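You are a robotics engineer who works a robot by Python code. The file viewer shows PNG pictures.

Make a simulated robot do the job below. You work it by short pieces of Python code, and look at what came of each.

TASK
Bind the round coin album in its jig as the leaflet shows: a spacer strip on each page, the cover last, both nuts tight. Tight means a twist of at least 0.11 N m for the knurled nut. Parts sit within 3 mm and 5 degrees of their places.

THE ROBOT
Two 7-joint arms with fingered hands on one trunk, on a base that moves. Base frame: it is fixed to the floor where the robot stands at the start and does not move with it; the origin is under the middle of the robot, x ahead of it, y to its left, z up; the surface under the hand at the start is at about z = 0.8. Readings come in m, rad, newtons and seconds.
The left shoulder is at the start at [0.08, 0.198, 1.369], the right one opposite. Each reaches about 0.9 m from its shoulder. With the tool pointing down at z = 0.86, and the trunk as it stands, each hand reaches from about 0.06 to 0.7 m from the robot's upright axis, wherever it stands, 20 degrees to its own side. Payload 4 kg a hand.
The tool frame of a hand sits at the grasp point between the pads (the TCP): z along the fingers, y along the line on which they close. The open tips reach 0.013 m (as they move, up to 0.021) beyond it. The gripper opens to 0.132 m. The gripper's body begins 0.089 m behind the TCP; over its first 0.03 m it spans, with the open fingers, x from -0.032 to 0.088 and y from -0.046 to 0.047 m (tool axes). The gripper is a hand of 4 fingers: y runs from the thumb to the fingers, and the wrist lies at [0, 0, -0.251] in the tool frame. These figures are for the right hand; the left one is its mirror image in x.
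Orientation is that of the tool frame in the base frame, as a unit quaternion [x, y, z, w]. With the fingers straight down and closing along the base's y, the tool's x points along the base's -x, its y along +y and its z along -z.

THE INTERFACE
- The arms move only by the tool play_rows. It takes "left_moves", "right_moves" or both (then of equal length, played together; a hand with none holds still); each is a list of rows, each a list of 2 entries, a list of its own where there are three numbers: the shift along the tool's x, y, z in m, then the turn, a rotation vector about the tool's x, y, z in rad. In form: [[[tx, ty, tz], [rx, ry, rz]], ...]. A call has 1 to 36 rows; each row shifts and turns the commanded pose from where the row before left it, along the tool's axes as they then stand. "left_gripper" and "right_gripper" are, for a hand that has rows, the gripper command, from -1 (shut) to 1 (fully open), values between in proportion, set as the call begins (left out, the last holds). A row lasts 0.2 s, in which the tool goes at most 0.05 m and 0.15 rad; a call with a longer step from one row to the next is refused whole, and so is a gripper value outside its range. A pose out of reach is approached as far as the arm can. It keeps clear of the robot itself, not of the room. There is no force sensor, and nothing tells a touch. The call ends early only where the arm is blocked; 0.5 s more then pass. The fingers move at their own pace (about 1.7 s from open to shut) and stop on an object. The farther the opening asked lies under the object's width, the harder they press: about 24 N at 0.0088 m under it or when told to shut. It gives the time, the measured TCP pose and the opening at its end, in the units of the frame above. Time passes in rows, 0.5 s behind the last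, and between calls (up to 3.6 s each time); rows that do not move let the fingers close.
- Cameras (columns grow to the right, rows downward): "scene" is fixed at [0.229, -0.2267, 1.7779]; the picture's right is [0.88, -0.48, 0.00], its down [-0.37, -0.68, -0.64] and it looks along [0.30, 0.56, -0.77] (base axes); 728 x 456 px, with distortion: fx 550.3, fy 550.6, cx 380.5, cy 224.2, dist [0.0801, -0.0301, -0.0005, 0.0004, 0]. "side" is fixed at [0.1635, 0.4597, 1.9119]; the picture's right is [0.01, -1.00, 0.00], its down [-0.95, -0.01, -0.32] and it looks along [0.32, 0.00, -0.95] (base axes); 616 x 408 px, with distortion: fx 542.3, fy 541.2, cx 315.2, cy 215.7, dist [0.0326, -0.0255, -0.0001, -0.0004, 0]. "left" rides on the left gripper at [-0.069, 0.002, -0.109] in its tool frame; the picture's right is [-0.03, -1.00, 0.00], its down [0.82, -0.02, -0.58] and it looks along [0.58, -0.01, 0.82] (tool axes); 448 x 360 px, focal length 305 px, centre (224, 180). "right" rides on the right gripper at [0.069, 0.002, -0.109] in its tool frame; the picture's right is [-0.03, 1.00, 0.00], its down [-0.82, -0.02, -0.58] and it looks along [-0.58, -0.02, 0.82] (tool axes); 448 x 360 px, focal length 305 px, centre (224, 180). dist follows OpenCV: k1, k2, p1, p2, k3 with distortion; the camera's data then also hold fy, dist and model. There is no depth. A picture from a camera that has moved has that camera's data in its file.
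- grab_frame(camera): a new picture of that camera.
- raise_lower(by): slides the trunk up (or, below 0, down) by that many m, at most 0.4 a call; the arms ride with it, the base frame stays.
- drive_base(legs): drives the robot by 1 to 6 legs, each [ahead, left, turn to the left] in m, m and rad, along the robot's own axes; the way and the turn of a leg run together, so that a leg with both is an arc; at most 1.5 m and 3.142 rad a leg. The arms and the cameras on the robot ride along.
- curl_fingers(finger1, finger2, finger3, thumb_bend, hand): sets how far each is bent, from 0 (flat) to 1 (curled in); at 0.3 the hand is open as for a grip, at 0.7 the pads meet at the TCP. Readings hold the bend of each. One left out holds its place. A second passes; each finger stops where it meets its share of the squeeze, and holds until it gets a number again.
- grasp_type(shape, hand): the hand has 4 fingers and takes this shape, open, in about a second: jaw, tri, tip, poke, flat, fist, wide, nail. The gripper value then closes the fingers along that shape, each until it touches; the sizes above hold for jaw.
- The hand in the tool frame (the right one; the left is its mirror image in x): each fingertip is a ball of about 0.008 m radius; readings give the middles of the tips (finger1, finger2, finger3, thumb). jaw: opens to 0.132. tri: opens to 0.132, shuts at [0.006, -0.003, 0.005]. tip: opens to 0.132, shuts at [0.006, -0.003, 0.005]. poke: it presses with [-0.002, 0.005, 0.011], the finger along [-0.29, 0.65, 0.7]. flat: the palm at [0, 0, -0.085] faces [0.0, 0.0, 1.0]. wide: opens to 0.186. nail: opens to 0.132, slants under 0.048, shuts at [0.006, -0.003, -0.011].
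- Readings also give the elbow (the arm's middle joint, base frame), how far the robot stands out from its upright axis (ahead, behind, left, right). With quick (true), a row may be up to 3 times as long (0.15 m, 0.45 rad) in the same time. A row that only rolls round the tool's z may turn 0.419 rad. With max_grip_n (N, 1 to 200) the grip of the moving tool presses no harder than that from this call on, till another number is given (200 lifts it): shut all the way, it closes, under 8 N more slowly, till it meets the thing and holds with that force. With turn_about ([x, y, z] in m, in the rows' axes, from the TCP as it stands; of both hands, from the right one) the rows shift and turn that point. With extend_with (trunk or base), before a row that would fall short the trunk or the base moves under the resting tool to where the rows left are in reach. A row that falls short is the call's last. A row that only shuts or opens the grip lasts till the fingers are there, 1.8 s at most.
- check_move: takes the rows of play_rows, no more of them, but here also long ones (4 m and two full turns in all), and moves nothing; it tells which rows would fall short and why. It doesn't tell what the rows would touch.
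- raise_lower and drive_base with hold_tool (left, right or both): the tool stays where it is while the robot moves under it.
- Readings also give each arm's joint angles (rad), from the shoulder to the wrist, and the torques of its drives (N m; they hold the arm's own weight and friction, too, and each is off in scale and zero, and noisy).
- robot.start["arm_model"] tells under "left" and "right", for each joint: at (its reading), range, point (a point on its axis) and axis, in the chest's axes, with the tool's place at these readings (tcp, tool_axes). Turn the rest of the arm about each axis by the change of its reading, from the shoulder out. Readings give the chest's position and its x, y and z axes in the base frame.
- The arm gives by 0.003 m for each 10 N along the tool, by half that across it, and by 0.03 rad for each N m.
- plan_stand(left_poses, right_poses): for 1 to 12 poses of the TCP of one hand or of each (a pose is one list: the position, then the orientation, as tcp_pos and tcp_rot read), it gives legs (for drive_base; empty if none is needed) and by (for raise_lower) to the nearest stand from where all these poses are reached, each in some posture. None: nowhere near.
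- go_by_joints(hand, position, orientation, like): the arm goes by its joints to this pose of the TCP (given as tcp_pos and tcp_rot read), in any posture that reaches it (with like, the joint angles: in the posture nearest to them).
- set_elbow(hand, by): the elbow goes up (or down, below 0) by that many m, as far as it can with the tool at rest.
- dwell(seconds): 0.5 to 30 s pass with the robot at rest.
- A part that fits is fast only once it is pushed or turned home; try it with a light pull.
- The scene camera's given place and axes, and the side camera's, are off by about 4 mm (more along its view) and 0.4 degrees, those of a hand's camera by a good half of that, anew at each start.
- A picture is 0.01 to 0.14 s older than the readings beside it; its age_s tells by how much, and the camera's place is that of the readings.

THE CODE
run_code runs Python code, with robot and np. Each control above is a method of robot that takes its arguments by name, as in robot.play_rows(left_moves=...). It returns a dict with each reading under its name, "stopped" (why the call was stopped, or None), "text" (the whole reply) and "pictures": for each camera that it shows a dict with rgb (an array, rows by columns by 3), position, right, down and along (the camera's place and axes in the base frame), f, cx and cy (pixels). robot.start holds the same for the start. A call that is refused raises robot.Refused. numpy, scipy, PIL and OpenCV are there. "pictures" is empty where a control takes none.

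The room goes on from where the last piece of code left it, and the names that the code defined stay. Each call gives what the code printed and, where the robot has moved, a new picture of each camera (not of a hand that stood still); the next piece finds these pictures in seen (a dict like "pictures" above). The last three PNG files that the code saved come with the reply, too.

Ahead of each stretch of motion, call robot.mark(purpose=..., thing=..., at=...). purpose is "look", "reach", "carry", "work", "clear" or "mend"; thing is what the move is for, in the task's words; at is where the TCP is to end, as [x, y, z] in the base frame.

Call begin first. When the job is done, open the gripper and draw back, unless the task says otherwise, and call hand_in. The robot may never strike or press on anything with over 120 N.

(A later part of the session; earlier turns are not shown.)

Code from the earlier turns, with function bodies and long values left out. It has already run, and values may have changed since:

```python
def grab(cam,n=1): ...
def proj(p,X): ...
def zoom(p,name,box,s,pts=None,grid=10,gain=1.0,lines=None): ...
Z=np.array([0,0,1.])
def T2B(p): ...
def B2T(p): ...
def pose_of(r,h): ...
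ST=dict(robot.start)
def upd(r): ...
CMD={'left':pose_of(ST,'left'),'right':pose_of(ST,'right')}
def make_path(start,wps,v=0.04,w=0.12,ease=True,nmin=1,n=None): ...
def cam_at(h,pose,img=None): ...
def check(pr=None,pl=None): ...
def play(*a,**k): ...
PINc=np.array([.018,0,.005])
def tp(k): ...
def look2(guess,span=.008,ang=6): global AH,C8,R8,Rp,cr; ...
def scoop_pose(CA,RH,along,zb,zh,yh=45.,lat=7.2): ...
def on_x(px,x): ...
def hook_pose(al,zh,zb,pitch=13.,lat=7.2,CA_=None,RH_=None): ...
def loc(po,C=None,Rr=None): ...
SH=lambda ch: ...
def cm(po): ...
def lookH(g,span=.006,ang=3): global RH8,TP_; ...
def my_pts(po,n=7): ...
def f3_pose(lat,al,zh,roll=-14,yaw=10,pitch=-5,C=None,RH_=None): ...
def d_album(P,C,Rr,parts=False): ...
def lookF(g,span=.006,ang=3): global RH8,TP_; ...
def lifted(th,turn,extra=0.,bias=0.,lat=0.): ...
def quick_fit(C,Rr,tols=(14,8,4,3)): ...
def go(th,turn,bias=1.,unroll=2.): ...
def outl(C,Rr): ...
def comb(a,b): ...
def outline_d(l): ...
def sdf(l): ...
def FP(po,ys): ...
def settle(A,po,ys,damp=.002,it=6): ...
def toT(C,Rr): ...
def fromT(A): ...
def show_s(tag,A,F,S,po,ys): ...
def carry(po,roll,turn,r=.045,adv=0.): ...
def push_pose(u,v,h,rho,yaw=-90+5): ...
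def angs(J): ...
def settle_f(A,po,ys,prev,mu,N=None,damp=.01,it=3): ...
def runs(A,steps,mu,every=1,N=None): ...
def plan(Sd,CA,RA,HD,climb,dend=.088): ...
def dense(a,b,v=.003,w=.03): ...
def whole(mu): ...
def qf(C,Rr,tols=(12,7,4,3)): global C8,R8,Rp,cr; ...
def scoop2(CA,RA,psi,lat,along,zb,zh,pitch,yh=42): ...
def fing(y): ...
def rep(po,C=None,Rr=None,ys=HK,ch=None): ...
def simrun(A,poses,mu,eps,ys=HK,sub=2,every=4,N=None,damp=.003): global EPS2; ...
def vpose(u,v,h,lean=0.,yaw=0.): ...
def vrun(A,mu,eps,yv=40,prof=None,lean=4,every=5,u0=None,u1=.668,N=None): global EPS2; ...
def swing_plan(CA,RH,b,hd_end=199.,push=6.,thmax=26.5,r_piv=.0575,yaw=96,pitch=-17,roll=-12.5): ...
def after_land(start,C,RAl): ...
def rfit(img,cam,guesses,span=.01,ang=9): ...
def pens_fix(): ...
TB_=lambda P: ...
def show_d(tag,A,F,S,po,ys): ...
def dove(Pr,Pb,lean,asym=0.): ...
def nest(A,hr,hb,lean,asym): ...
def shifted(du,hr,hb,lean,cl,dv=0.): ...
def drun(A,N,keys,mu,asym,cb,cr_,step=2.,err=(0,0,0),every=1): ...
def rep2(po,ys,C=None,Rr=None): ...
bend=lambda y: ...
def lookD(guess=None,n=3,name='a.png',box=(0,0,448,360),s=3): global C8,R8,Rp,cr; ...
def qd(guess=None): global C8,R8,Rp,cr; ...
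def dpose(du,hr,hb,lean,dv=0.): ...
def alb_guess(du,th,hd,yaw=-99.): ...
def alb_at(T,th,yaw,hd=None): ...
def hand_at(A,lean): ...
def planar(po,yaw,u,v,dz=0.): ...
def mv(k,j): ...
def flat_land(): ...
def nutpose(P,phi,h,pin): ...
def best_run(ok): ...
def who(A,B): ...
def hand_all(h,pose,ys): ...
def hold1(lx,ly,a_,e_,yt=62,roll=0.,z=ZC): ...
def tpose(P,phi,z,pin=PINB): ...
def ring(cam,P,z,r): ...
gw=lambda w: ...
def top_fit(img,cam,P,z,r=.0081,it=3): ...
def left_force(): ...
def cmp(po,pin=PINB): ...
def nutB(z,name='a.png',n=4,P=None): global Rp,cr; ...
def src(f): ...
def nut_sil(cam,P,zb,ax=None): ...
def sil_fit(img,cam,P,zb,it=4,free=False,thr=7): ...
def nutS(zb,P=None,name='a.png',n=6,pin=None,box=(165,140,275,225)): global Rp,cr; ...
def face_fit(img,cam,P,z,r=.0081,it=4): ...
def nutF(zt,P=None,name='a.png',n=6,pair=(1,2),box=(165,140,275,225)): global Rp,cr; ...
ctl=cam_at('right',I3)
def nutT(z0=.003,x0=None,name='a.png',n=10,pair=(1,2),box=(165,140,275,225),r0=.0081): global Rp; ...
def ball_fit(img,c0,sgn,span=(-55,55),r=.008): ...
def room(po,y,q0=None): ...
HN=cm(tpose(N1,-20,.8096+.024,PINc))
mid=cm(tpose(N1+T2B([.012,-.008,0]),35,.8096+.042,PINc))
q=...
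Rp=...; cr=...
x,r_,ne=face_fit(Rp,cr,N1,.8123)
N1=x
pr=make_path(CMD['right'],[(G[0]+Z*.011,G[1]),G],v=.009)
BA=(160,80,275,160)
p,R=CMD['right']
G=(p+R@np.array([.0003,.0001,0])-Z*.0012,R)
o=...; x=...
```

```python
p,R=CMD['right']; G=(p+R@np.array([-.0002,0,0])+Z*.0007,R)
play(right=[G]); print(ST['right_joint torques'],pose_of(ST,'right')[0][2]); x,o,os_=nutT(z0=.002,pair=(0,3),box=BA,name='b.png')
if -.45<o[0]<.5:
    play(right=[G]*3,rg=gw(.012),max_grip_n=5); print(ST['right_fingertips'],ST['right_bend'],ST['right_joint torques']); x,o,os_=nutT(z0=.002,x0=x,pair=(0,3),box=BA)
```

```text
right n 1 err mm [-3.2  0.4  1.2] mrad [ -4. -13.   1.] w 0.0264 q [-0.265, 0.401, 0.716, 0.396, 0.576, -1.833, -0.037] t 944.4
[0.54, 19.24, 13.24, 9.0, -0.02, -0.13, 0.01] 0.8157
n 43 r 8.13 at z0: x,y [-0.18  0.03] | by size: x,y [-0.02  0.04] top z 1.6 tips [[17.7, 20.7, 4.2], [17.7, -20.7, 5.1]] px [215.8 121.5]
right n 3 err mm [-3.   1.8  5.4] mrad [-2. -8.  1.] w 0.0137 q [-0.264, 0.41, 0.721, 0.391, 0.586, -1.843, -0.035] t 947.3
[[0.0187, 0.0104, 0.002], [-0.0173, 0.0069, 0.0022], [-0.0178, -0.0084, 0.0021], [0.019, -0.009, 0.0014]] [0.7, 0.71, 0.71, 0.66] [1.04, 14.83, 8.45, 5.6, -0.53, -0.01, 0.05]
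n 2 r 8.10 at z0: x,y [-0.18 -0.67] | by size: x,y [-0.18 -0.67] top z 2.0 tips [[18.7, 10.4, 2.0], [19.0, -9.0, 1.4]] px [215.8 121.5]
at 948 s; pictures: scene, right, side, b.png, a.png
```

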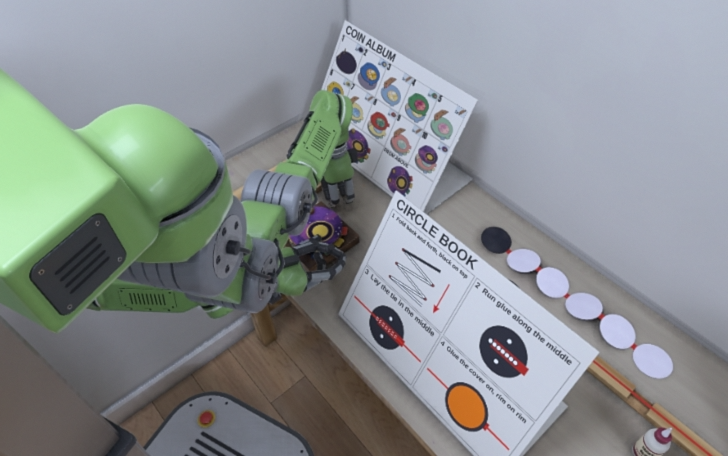

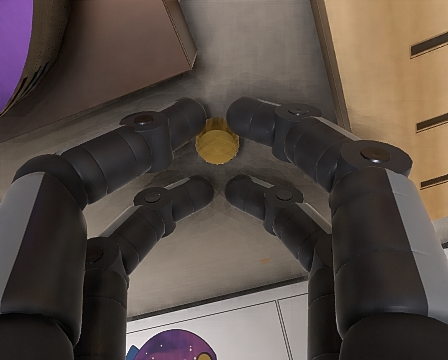

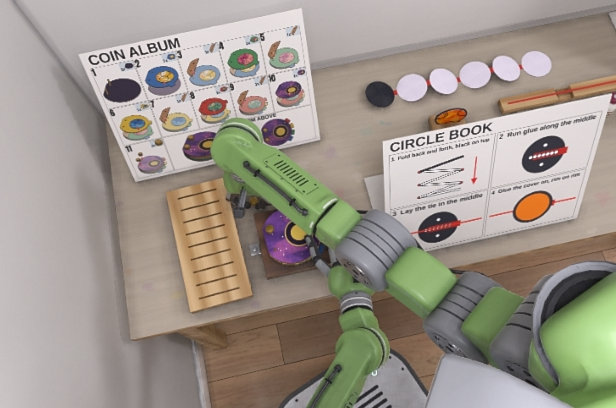

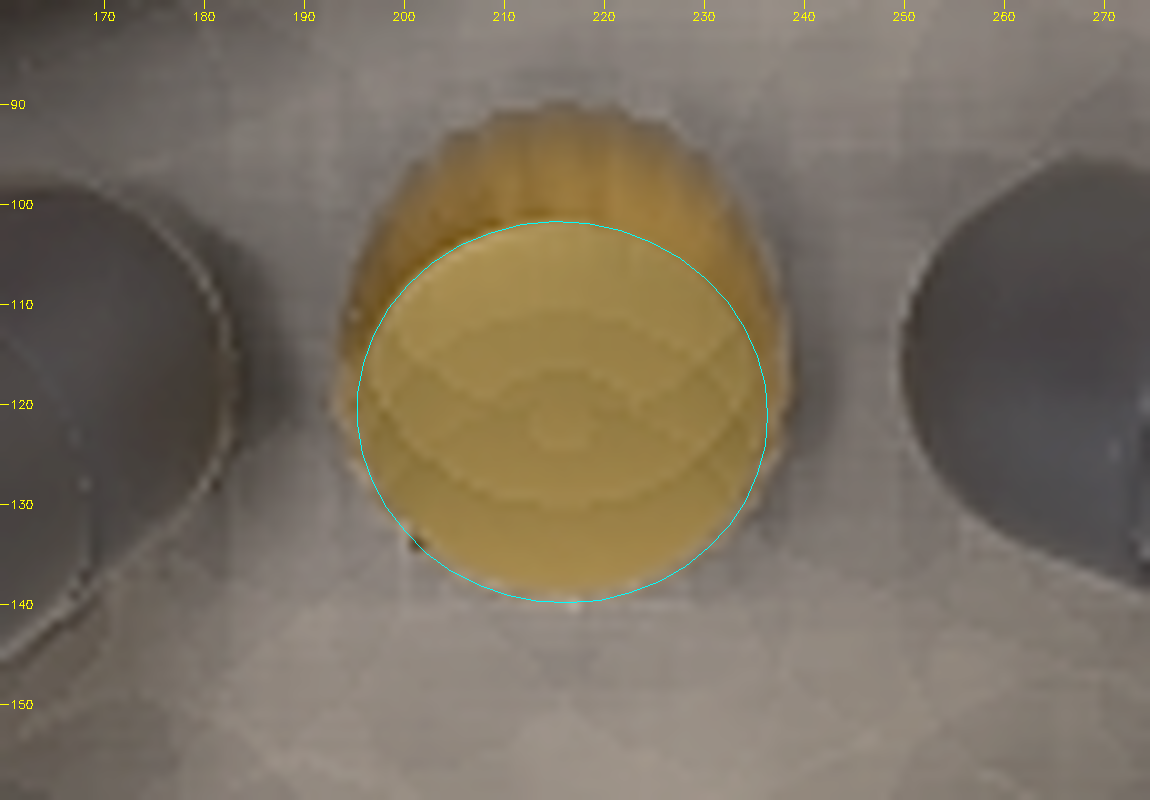

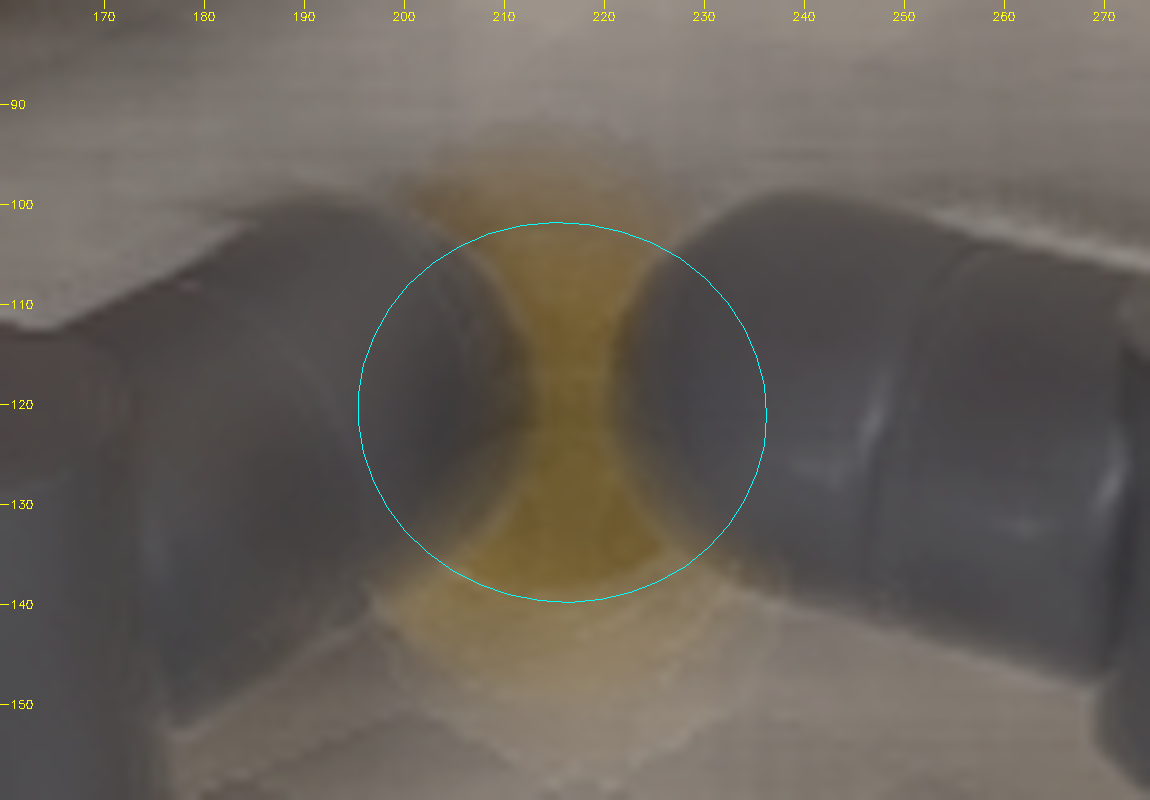

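```python
r=upd(robot.dwell(seconds=.5)); print(r['text'][:1800])
Rp=grab('right',8); zoom(Rp,'a.png',(140,70,300,220),7,grid=10,gain=1.7)
```

```text
time: 952.5
left_tcp_pos: [0.4769, 0.4008, 0.8583]
left_tcp_rot: [0.819, -0.022, 0.569, -0.072]
left_grip_width: 0.0334
left_shape: fingers
left_bend: [0.91, 0.7, 0.74, 0.35]
left_fingertips: [[-0.018, -0.0317, -0.0204], [0.0173, 0.0078, 0.005], [0.0176, 0.0012, 0.0018], [-0.0182, -0.0721, 0.0048]]
left_joint angles: [-1.133, -0.272, 0.182, 1.656, 1.892, 0.836, 2.349]
left_joint torques: [0.84, 4.03, 6.28, 5.3, 0.11, 0.09, 0.17]
left_elbow: [-0.0198, 0.5359, 0.9817]
right_tcp_pos: [0.5729, 0.5974, 0.8151]
right_tcp_rot: [0.052, 0.999, -0.001, 0.0]
right_grip_width: 0.0125
right_shape: wide
right_bend: [0.66, 0.67, 0.67, 0.66]
right_fingertips: [[0.0182, 0.0138, 0.0056], [-0.0174, 0.0137, 0.005], [-0.0182, -0.0133, 0.0045], [0.0184, -0.0137, 0.005]]
right_joint angles: [-0.265, 0.403, 0.716, 0.396, 0.576, -1.834, -0.037]
right_joint torques: [0.13, 20.9, 13.68, 9.72, -0.07, -0.14, 0.14]
right_elbow: [0.3728, 0.3677, 1.1168]
trunk travel left (down, up): [-0.724, 0.116]
robot x, y, heading: [0.0476, 0.316, 0.59]
stands out: [0.659, 0.275, 0.316, 0.281]
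chest position: [0.0452, 0.3168, 1.3155]
chest axes: [[0.8326, 0.5539, -0.001], [-0.5539, 0.8326, -0.0001], [0.0008, 0.0006, 1.0]]
at 953 s; pictures: scene, side, a.png
```

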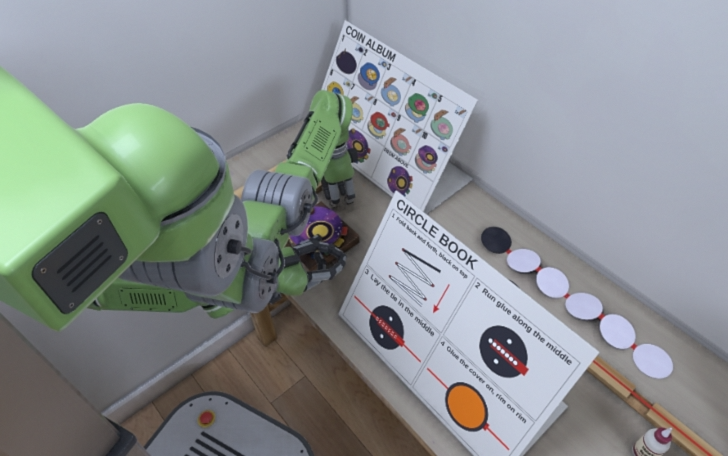

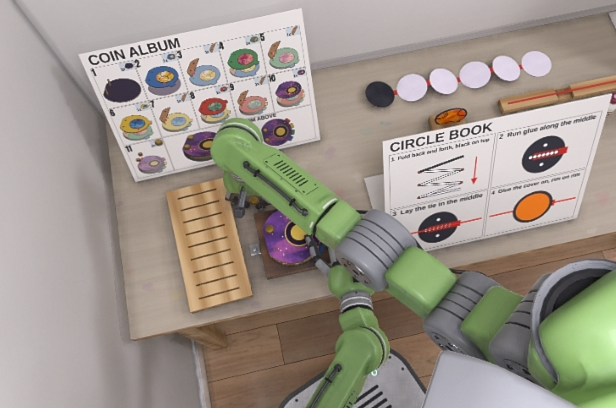

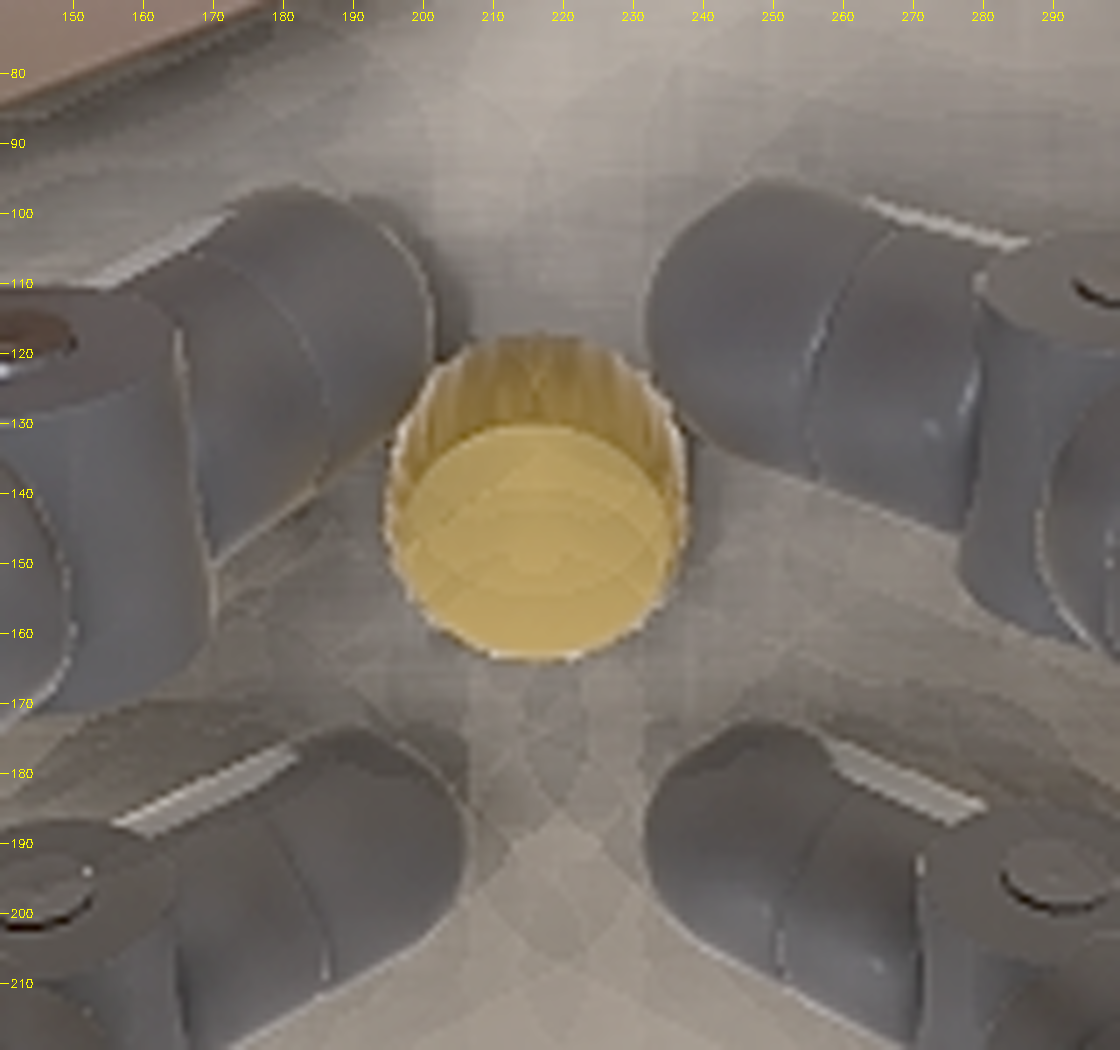

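```python
x,r_,ne=face_fit(Rp,ctl,np.array([.0055,0,.002]),.002); print(np.round(x*1e3,2),r_,ne)
p,R=CMD['right']; up=p+Z*.001; d=R@np.r_[x[0]-.0181,x[1],0]
robot.mark(purpose='mend',thing='second knurled nut',at=(p+d).tolist())
play(right=[(up,R)]*2,rg=gw(.025),max_grip_n=20)
play(right=[(up+d*.3,R),(up+d*.7,R),(up+d,R),(p+d-Z*.0005,R)]); print(ST['right_joint torques'],pose_of(ST,'right')[0][2],CMD['right'][0][2])
x,o,os_=nutT(z0=.002,pair=(0,3),box=BA)
```

```text
[ 5.99 -0.34  2.  ] 0.008069641474023266 44
right n 2 err mm [-2.2 -0.2  0.7] mrad [ -4. -11.  -1.] w 0.0257 q [-0.265, 0.403, 0.719, 0.394, 0.578, -1.836, -0.037] t 954.2
right n 4 err mm [-3.2  0.2 -0.5] mrad [ -4. -11.  -1.] w 0.0262 q [-0.246, 0.454, 0.668, 0.377, 0.567, -1.813, -0.066] t 955.4
[-0.3, 20.86, 13.4, 9.21, -0.06, -0.06, -0.06] 0.8134 0.8138572303450075
n 41 r 8.19 at z0: x,y [0.02 0.3 ] | by size: x,y [0.56 0.35] top z 0.8 tips [[17.2, 20.0, 4.9], [19.5, -20.3, 5.9]] px [216. 121.]
at 956 s; pictures: scene, right, side, a.png
```

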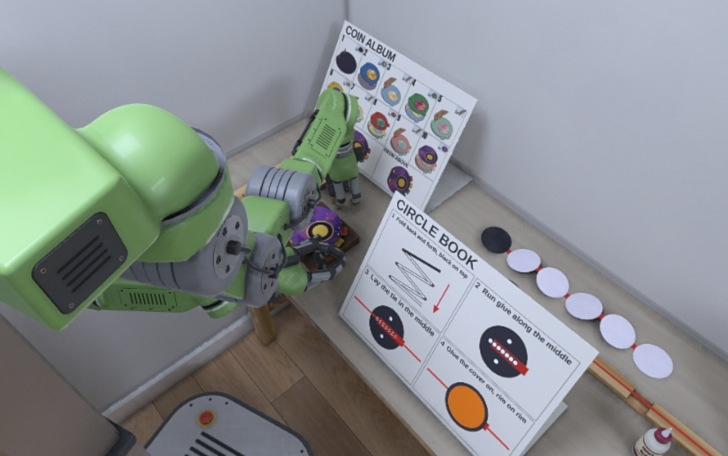

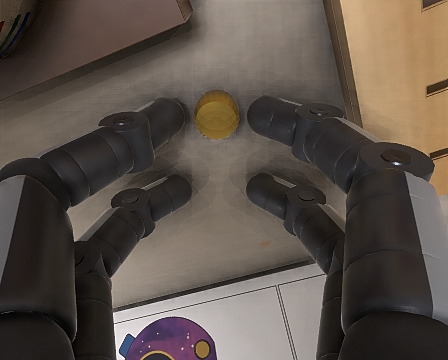

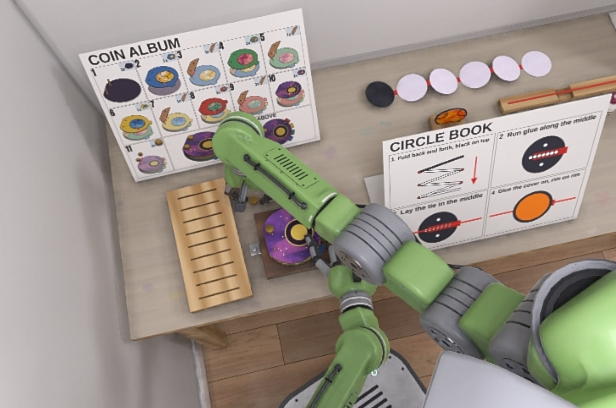

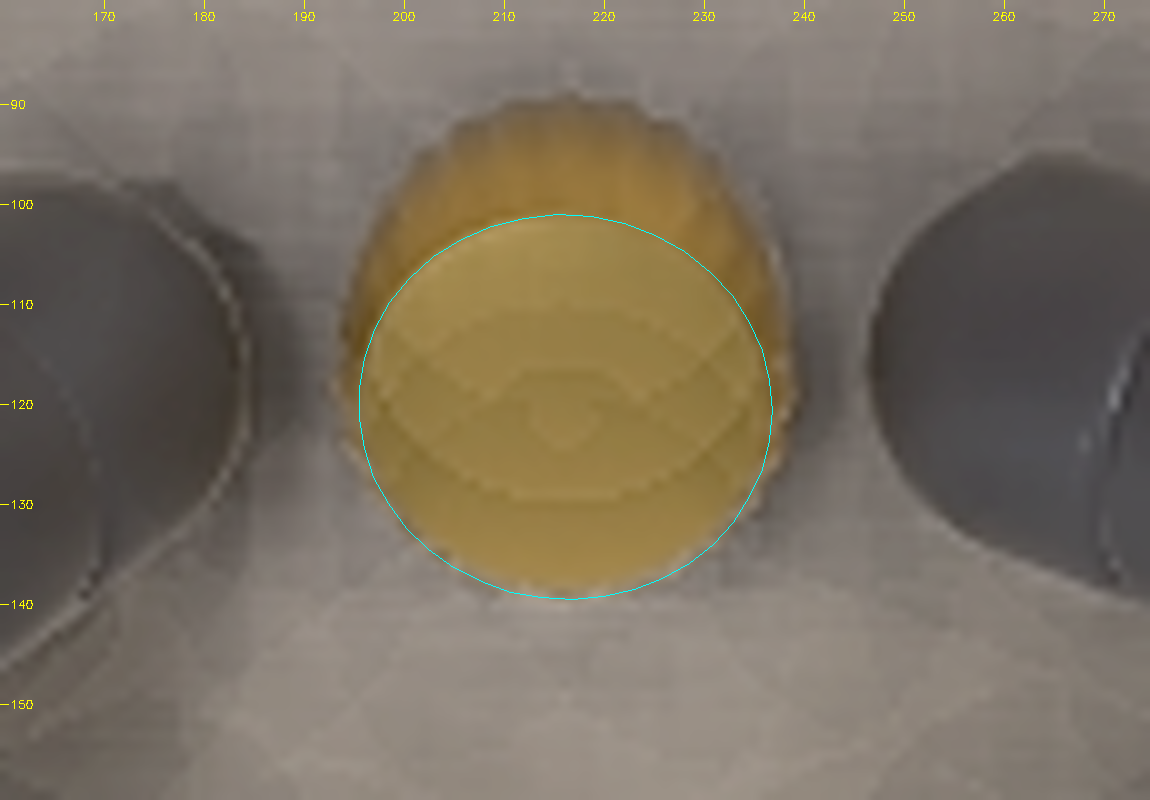

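```python
p,R=CMD['right']; G=(p+R@np.array([.0003,.0002,0])-Z*.0003,R)
play(right=[G]); print(ST['right_joint torques'],pose_of(ST,'right')[0][2]); x,o,os_=nutT(z0=.0012,pair=(0,3),box=BA,name='b.png')
if -.3<o[0]<.5:
    play(right=[G]*3,rg=gw(.013),max_grip_n=2); print(ST['right_fingertips'],ST['right_bend'],ST['right_joint torques']); x,o,os_=nutT(z0=.0012,x0=x,pair=(0,3),box=BA,n=3)
```

```text
right n 1 err mm [-3.1  0.2  0. ] mrad [ -2. -12.  -1.] w 0.0266 q [-0.246, 0.452, 0.67, 0.377, 0.567, -1.813, -0.066] t 960.5
[0.01, 20.01, 13.16, 8.49, -0.05, -0.1, 0.15] 0.8136
n 40 r 8.15 at z0: x,y [ 0.55 -0.57] | by size: x,y [ 0.86 -0.54] top z 0.5 tips [[17.4, 21.3, 5.1], [19.5, -20.3, 5.9]] px [215.4 120.6]
at 962 s; pictures: scene, side, b.png
```

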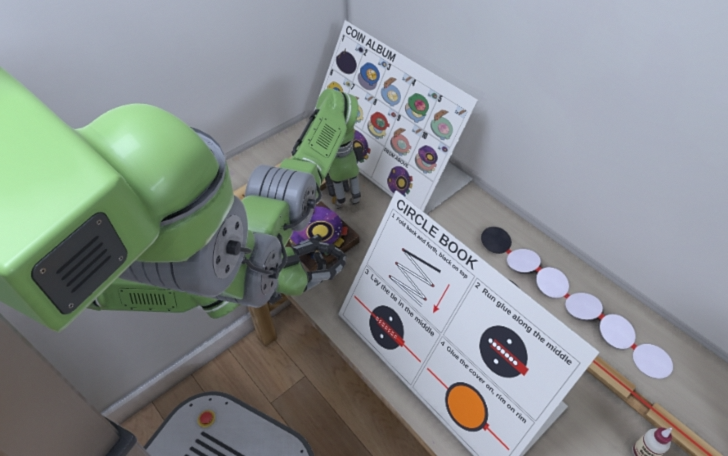

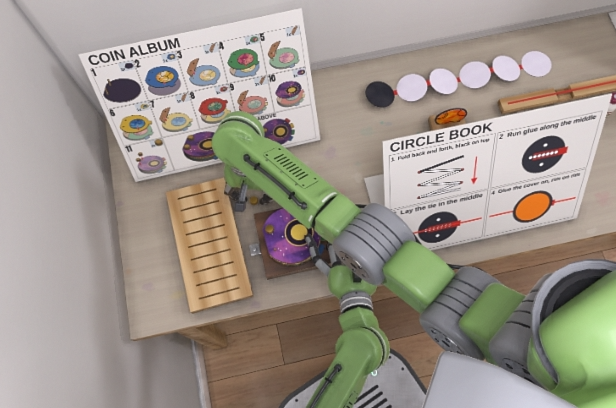

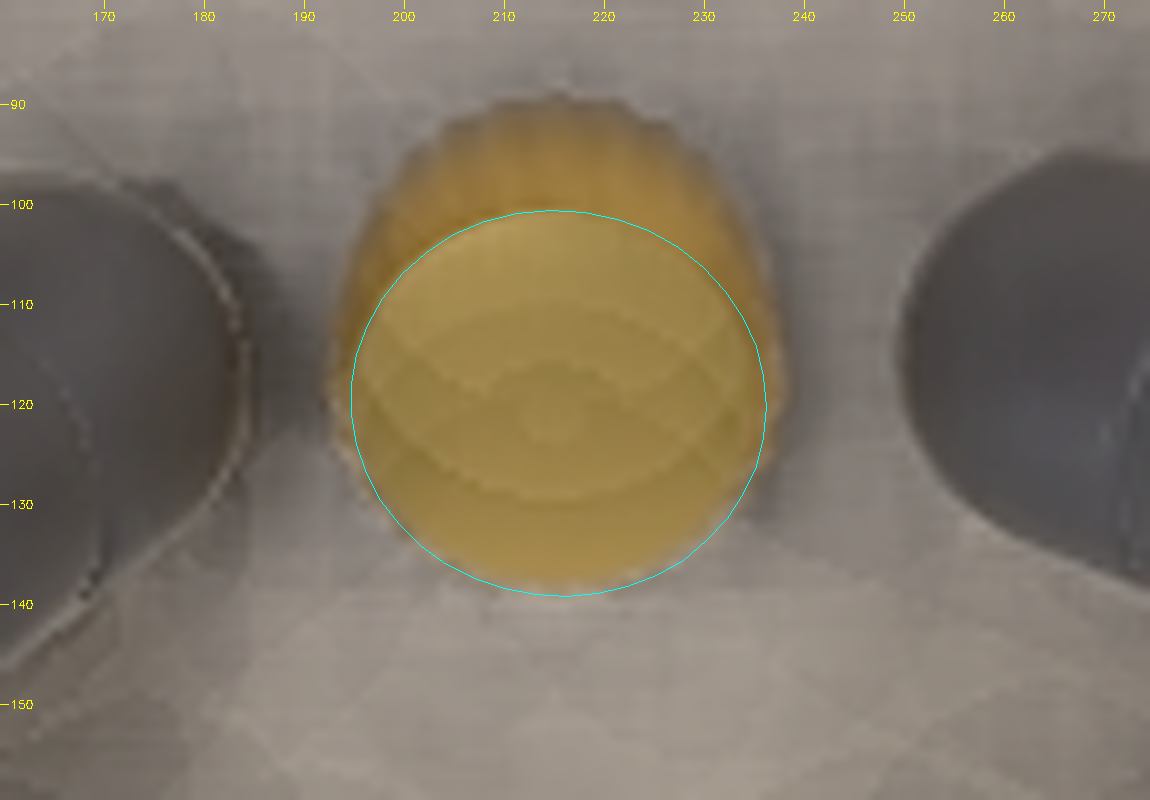

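```python
p,R=CMD['right']; G=(p+R@np.array([.0007,0,0])+Z*.0003,R)
play(right=[G]); print(ST['right_joint torques'],pose_of(ST,'right')[0][2]); x,o,os_=nutT(z0=.0012,pair=(0,3),box=BA,name='b.png')
if -.35<o[0]<.35:
    play(right=[G]*3,rg=gw(.013),max_grip_n=2); print(ST['right_fingertips'],ST['right_bend'],ST['right_joint torques']); x,o,os_=nutT(z0=.0012,x0=x,pair=(0,3),box=BA,n=3)
```

```text
right n 1 err mm [-2.7  1.4  0.8] mrad [ -2. -14.  -1.] w 0.0259 q [-0.248, 0.447, 0.675, 0.38, 0.567, -1.815, -0.063] t 965.7
[0.07, 20.39, 12.71, 9.14, -0.03, -0.09, 0.05] 0.8147
n 43 r 8.07 at z0: x,y [-0.41  0.47] | by size: x,y [-0.63  0.45] top z 1.7 tips [[18.2, 19.7, 5.2], [19.5, -20.3, 5.9]] px [216.1 122.8]
at 967 s; pictures: scene, side, b.png
```

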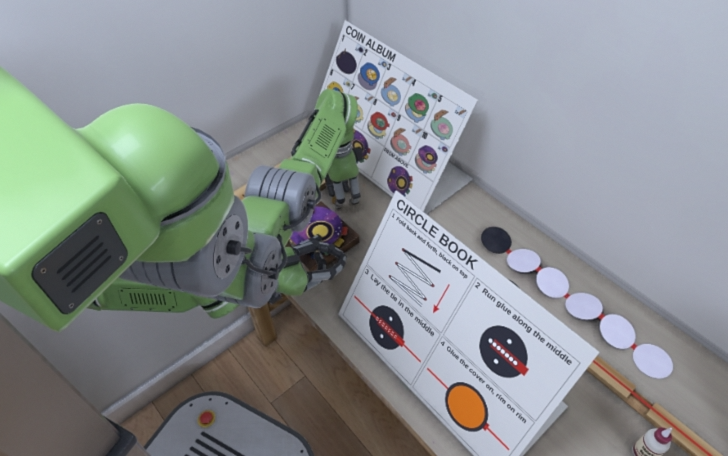

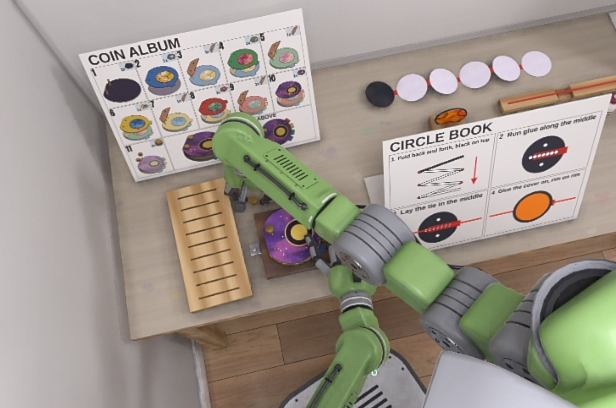

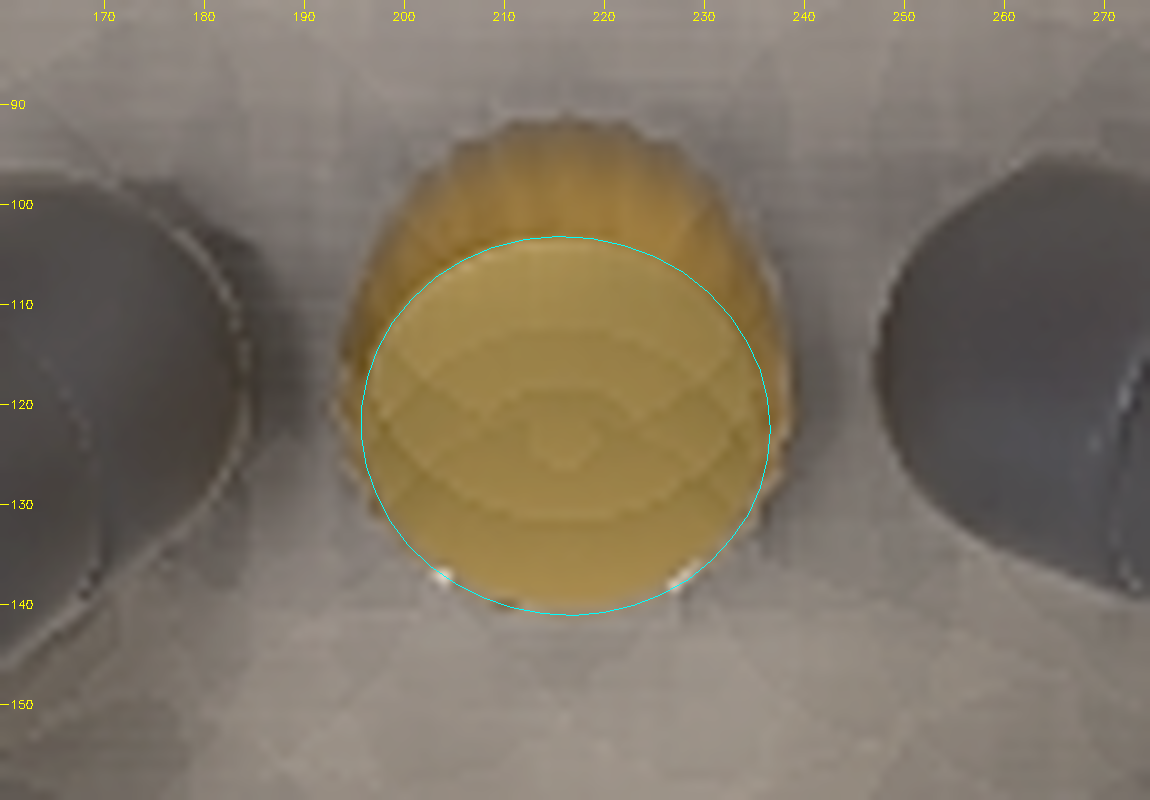

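```python
p,R=CMD['right']; G=(p+R@np.array([-.0003,0,0])-Z*.0002,R)
play(right=[G]); print(ST['right_joint torques'],pose_of(ST,'right')[0][2]); x,o,os_=nutT(z0=.0012,pair=(0,3),box=BA,name='b.png')
if -.45<o[0]<.4:
    play(right=[G]*3,rg=gw(.013),max_grip_n=2); print(ST['right_fingertips'],ST['right_bend'],ST['right_joint torques']); x,o,os_=nutT(z0=.0012,x0=x,pair=(0,3),box=BA,n=3)
```

```text
right n 1 err mm [-3.3  1.7  1.4] mrad [ -2. -14.  -1.] w 0.026 q [-0.248, 0.447, 0.675, 0.38, 0.567, -1.815, -0.063] t 970.7
[0.01, 20.06, 12.81, 9.11, -0.08, -0.04, 0.09] 0.8151
n 42 r 8.10 at z0: x,y [-0.58  0.55] | by size: x,y [-0.55  0.55] top z 1.1 tips [[18.2, 19.7, 5.2], [19.5, -20.3, 5.9]] px [216.3 123.2]
at 972 s; pictures: scene, side, b.png
```

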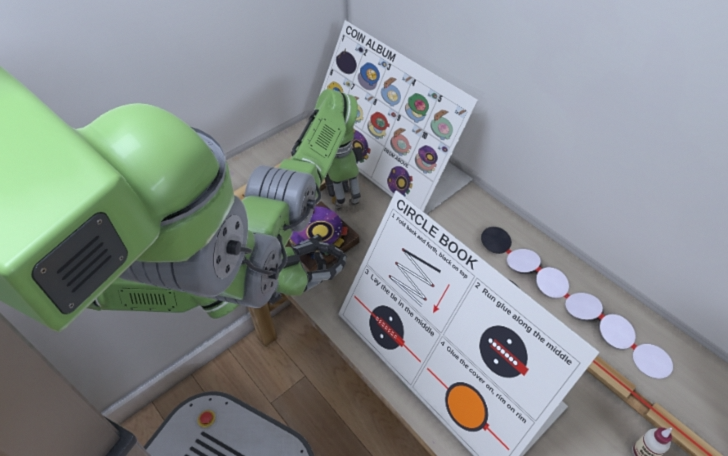

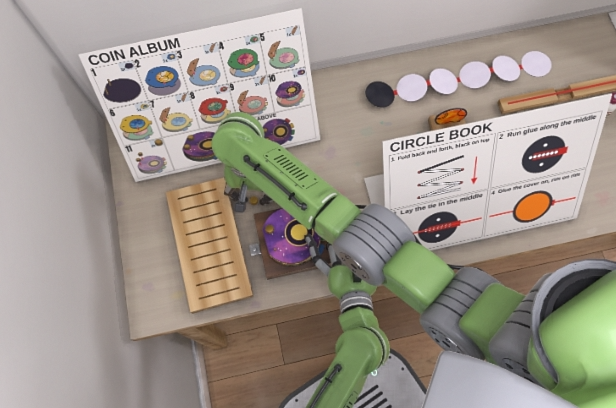

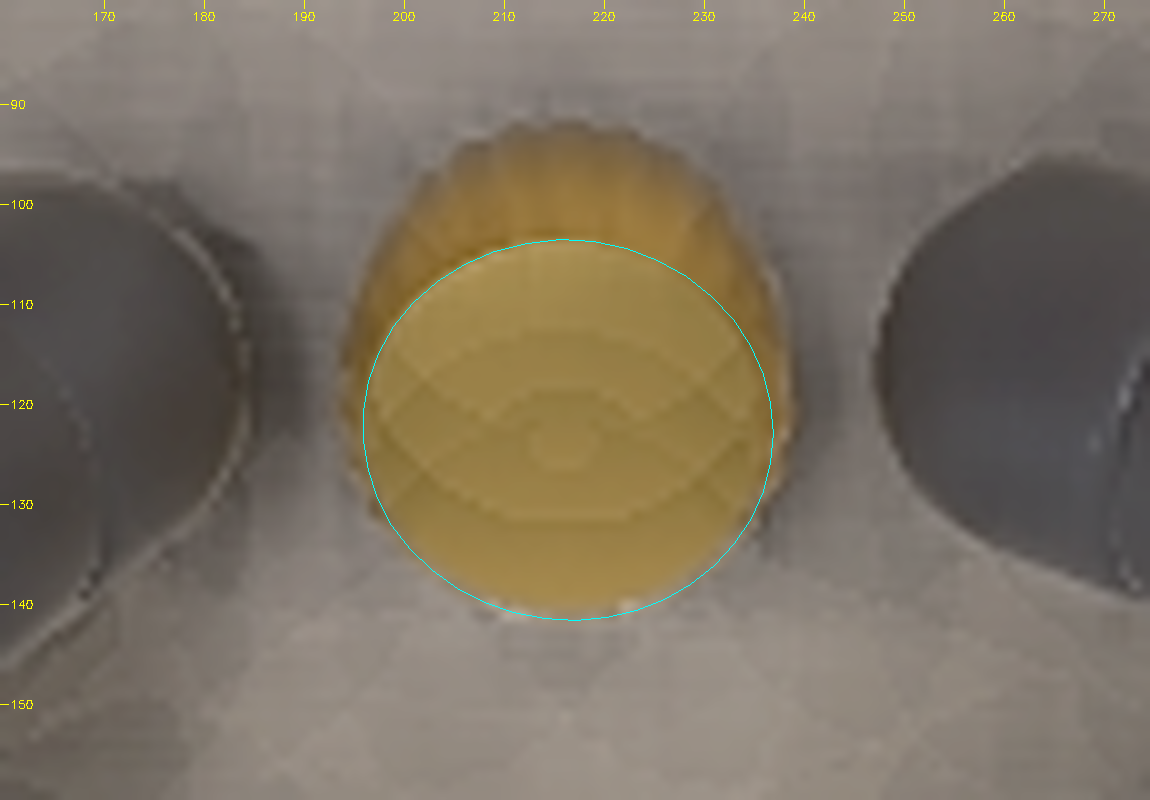

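```python
p,R=CMD['right']; G=(p+R@np.array([-.00045,0,0]),R)
play(right=[G]); print(ST['right_joint torques'],pose_of(ST,'right')[0][2]); x,o,os_=nutT(z0=.0012,pair=(0,3),box=BA,name='b.png')
if -.42<o[0]<.42:
    play(right=[G]*3,rg=gw(.013),max_grip_n=2); print(ST['right_fingertips'],ST['right_bend'],ST['right_joint torques']); x,o,os_=nutT(z0=.0012,x0=x,pair=(0,3),box=BA,n=3)
```

```text
right n 1 err mm [-3.5  1.9  0.6] mrad [ -4. -11.  -1.] w 0.0268 q [-0.248, 0.452, 0.67, 0.377, 0.567, -1.813, -0.063] t 975.9
[0.52, 21.19, 12.73, 8.73, -0.19, 0.01, 0.0] 0.8143
n 42 r 8.14 at z0: x,y [-0.39  0.03] | by size: x,y [-0.14  0.06] top z 0.7 tips [[18.2, 19.7, 5.2], [19.5, -20.3, 5.9]] px [215.  122.8]
right n 3 err mm [-3.5  1.6  1.7] mrad [ -1. -10.  -1.] w 0.0148 q [-0.248, 0.456, 0.67, 0.374, 0.571, -1.817, -0.063] t 979.0
[[0.0173, 0.0144, 0.005], [-0.0178, 0.0108, 0.0038], [-0.0179, -0.0114, 0.0043], [0.0193, -0.0151, 0.0042]] [0.67, 0.69, 0.69, 0.65] [1.58, 18.98, 11.67, 7.76, -0.48, -0.06, 0.07]
n 20 r 7.59 at z0: x,y [0.23 0.42] | by size: x,y [-3.11  0.11] top z 8.6 tips [[17.3, 14.4, 5.0], [19.3, -15.1, 4.2]] px [215.8 121.3]
at 979 s; pictures: scene, right, side, b.png, a.png
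```

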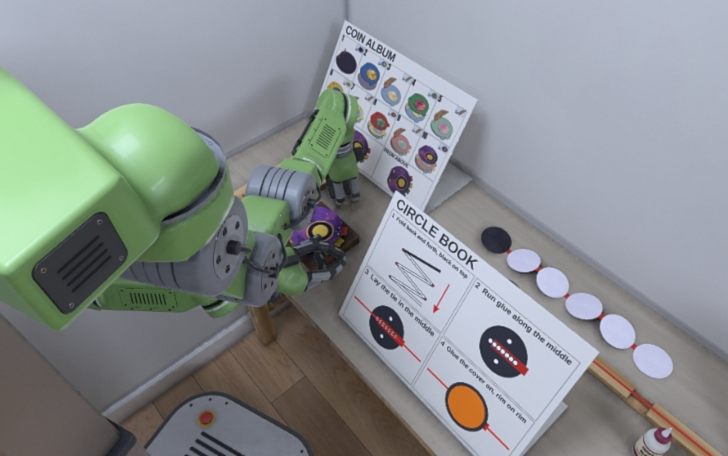

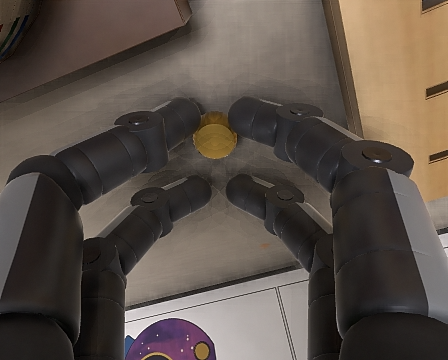

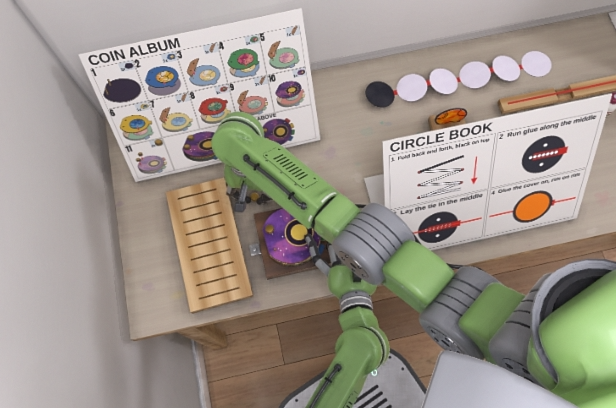

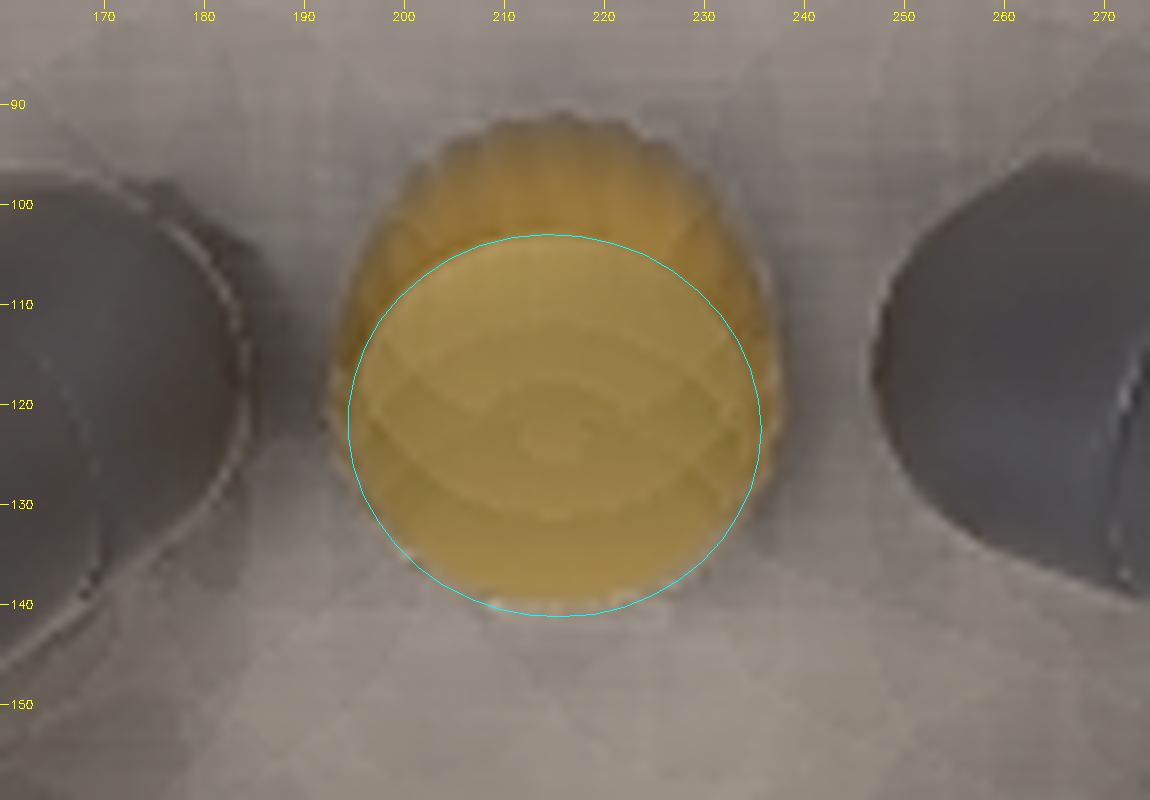

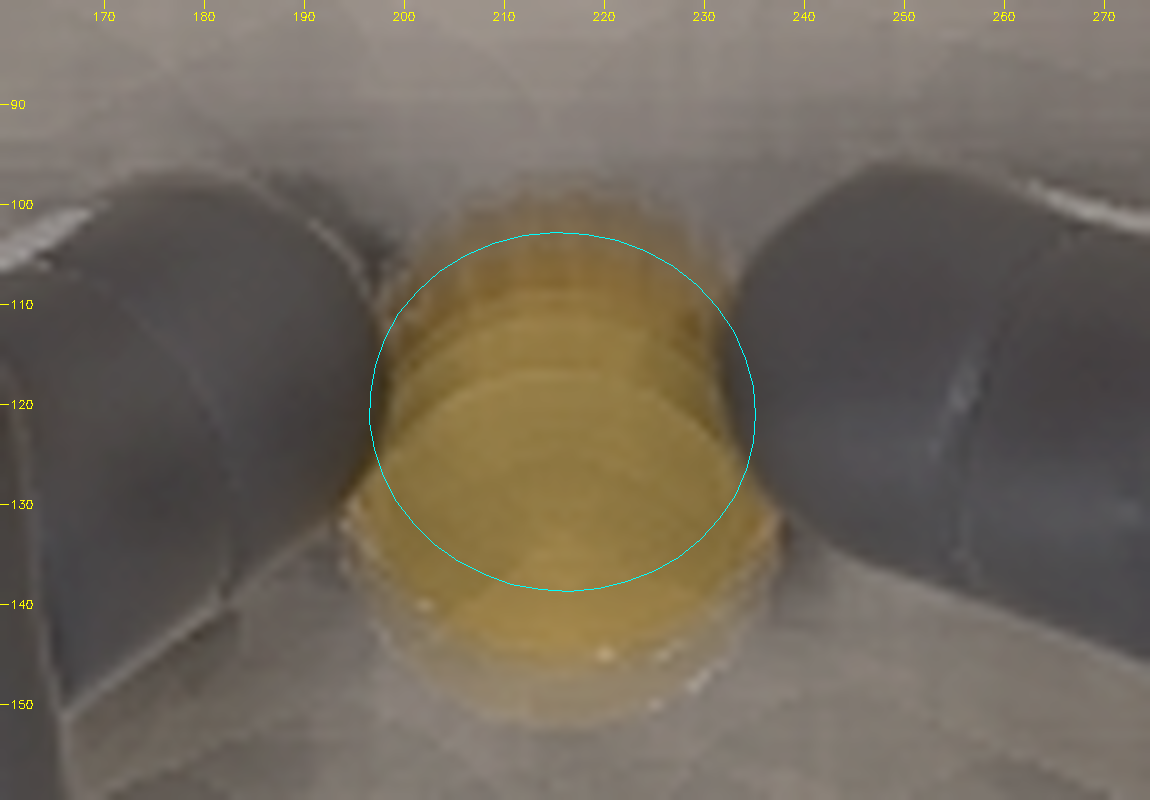

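```python
upd(robot.dwell(seconds=.5)); print(ST['right_fingertips'])
Rp=grab('right',8); po=pose_of(ST,'right'); cr=cam_at('right',po)
x,r_,ne=face_fit(Rp,ctl,np.array([.008,0,.0012]),.0012); print(np.round(x*1e3,2),r_,ne); N1=po[0]+po[1]@x; print(np.round(B2T(N1),4))
zoom(Rp,'a.png',(140,70,300,220),7,grid=10,gain=1.7,lines=[ring(ctl,x,.0012,r_)])
q=None
for phi in(-20,-35,-50,-65,-80,-90):
    s,q=room(tpose(N1,phi,.8086,PINc),22,q); print(phi,s)
for z in(.83,.84,.85,.86): print(z,room(tpose(N1,-30,z,PINc),74)[0])
```

```text
[[0.0184, 0.0143, 0.005], [-0.018, 0.015, 0.0052], [-0.018, -0.0141, 0.0056], [0.019, -0.0151, 0.0045]]
[ 8.03 -0.89  1.2 ] 0.008049561440307128 42
[0.7027 0.4392 0.8126]
-20 album 29.6 jig 24.2 rack 8.8 leaflet 50 circle-leaf 101 left 102 ik 0.0000 q7 -0.09
-35 album 19.1 jig 15.2 rack 13.2 leaflet 48 circle-leaf 100 left 93 ik 0.0001 q7 0.17
-50 album 12.1 jig 8.0 rack 20.0 leaflet 47 circle-leaf 99 left 89 ik 0.0001 q7 0.43
-65 album 9.9 jig 3.1 rack 28.6 leaflet 49 circle-leaf 100 left 87 ik 0.0001 q7 0.69
-80 album 5.6 jig 0.1 rack 38.3 leaflet 54 circle-leaf 101 left 79 ik 0.0001 q7 0.95
-90 album 1.8 jig -0.4 rack 44.8 leaflet 59 circle-leaf 103 left 77 ik 0.0001 q7 1.12
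0.83 album 11.4 jig 2.8 rack -2.0 leaflet 37 circle-leaf 103 left 82 ik 0.0000 q7 0.12
0.84 album 11.4 jig 10.4 rack 8.0 leaflet 41 circle-leaf 105 left 81 ik 0.0000 q7 0.13
0.85 album 11.6 jig 19.5 rack 18.0 leaflet 46 circle-leaf 107 left 80 ik 0.0000 q7 0.15
0.86 album 15.3 jig 29.1 rack 28.0 leaflet 51 circle-leaf 109 left 81 ik 0.0001 q7 0.17
at 985 s; pictures: scene, side, a.png
```

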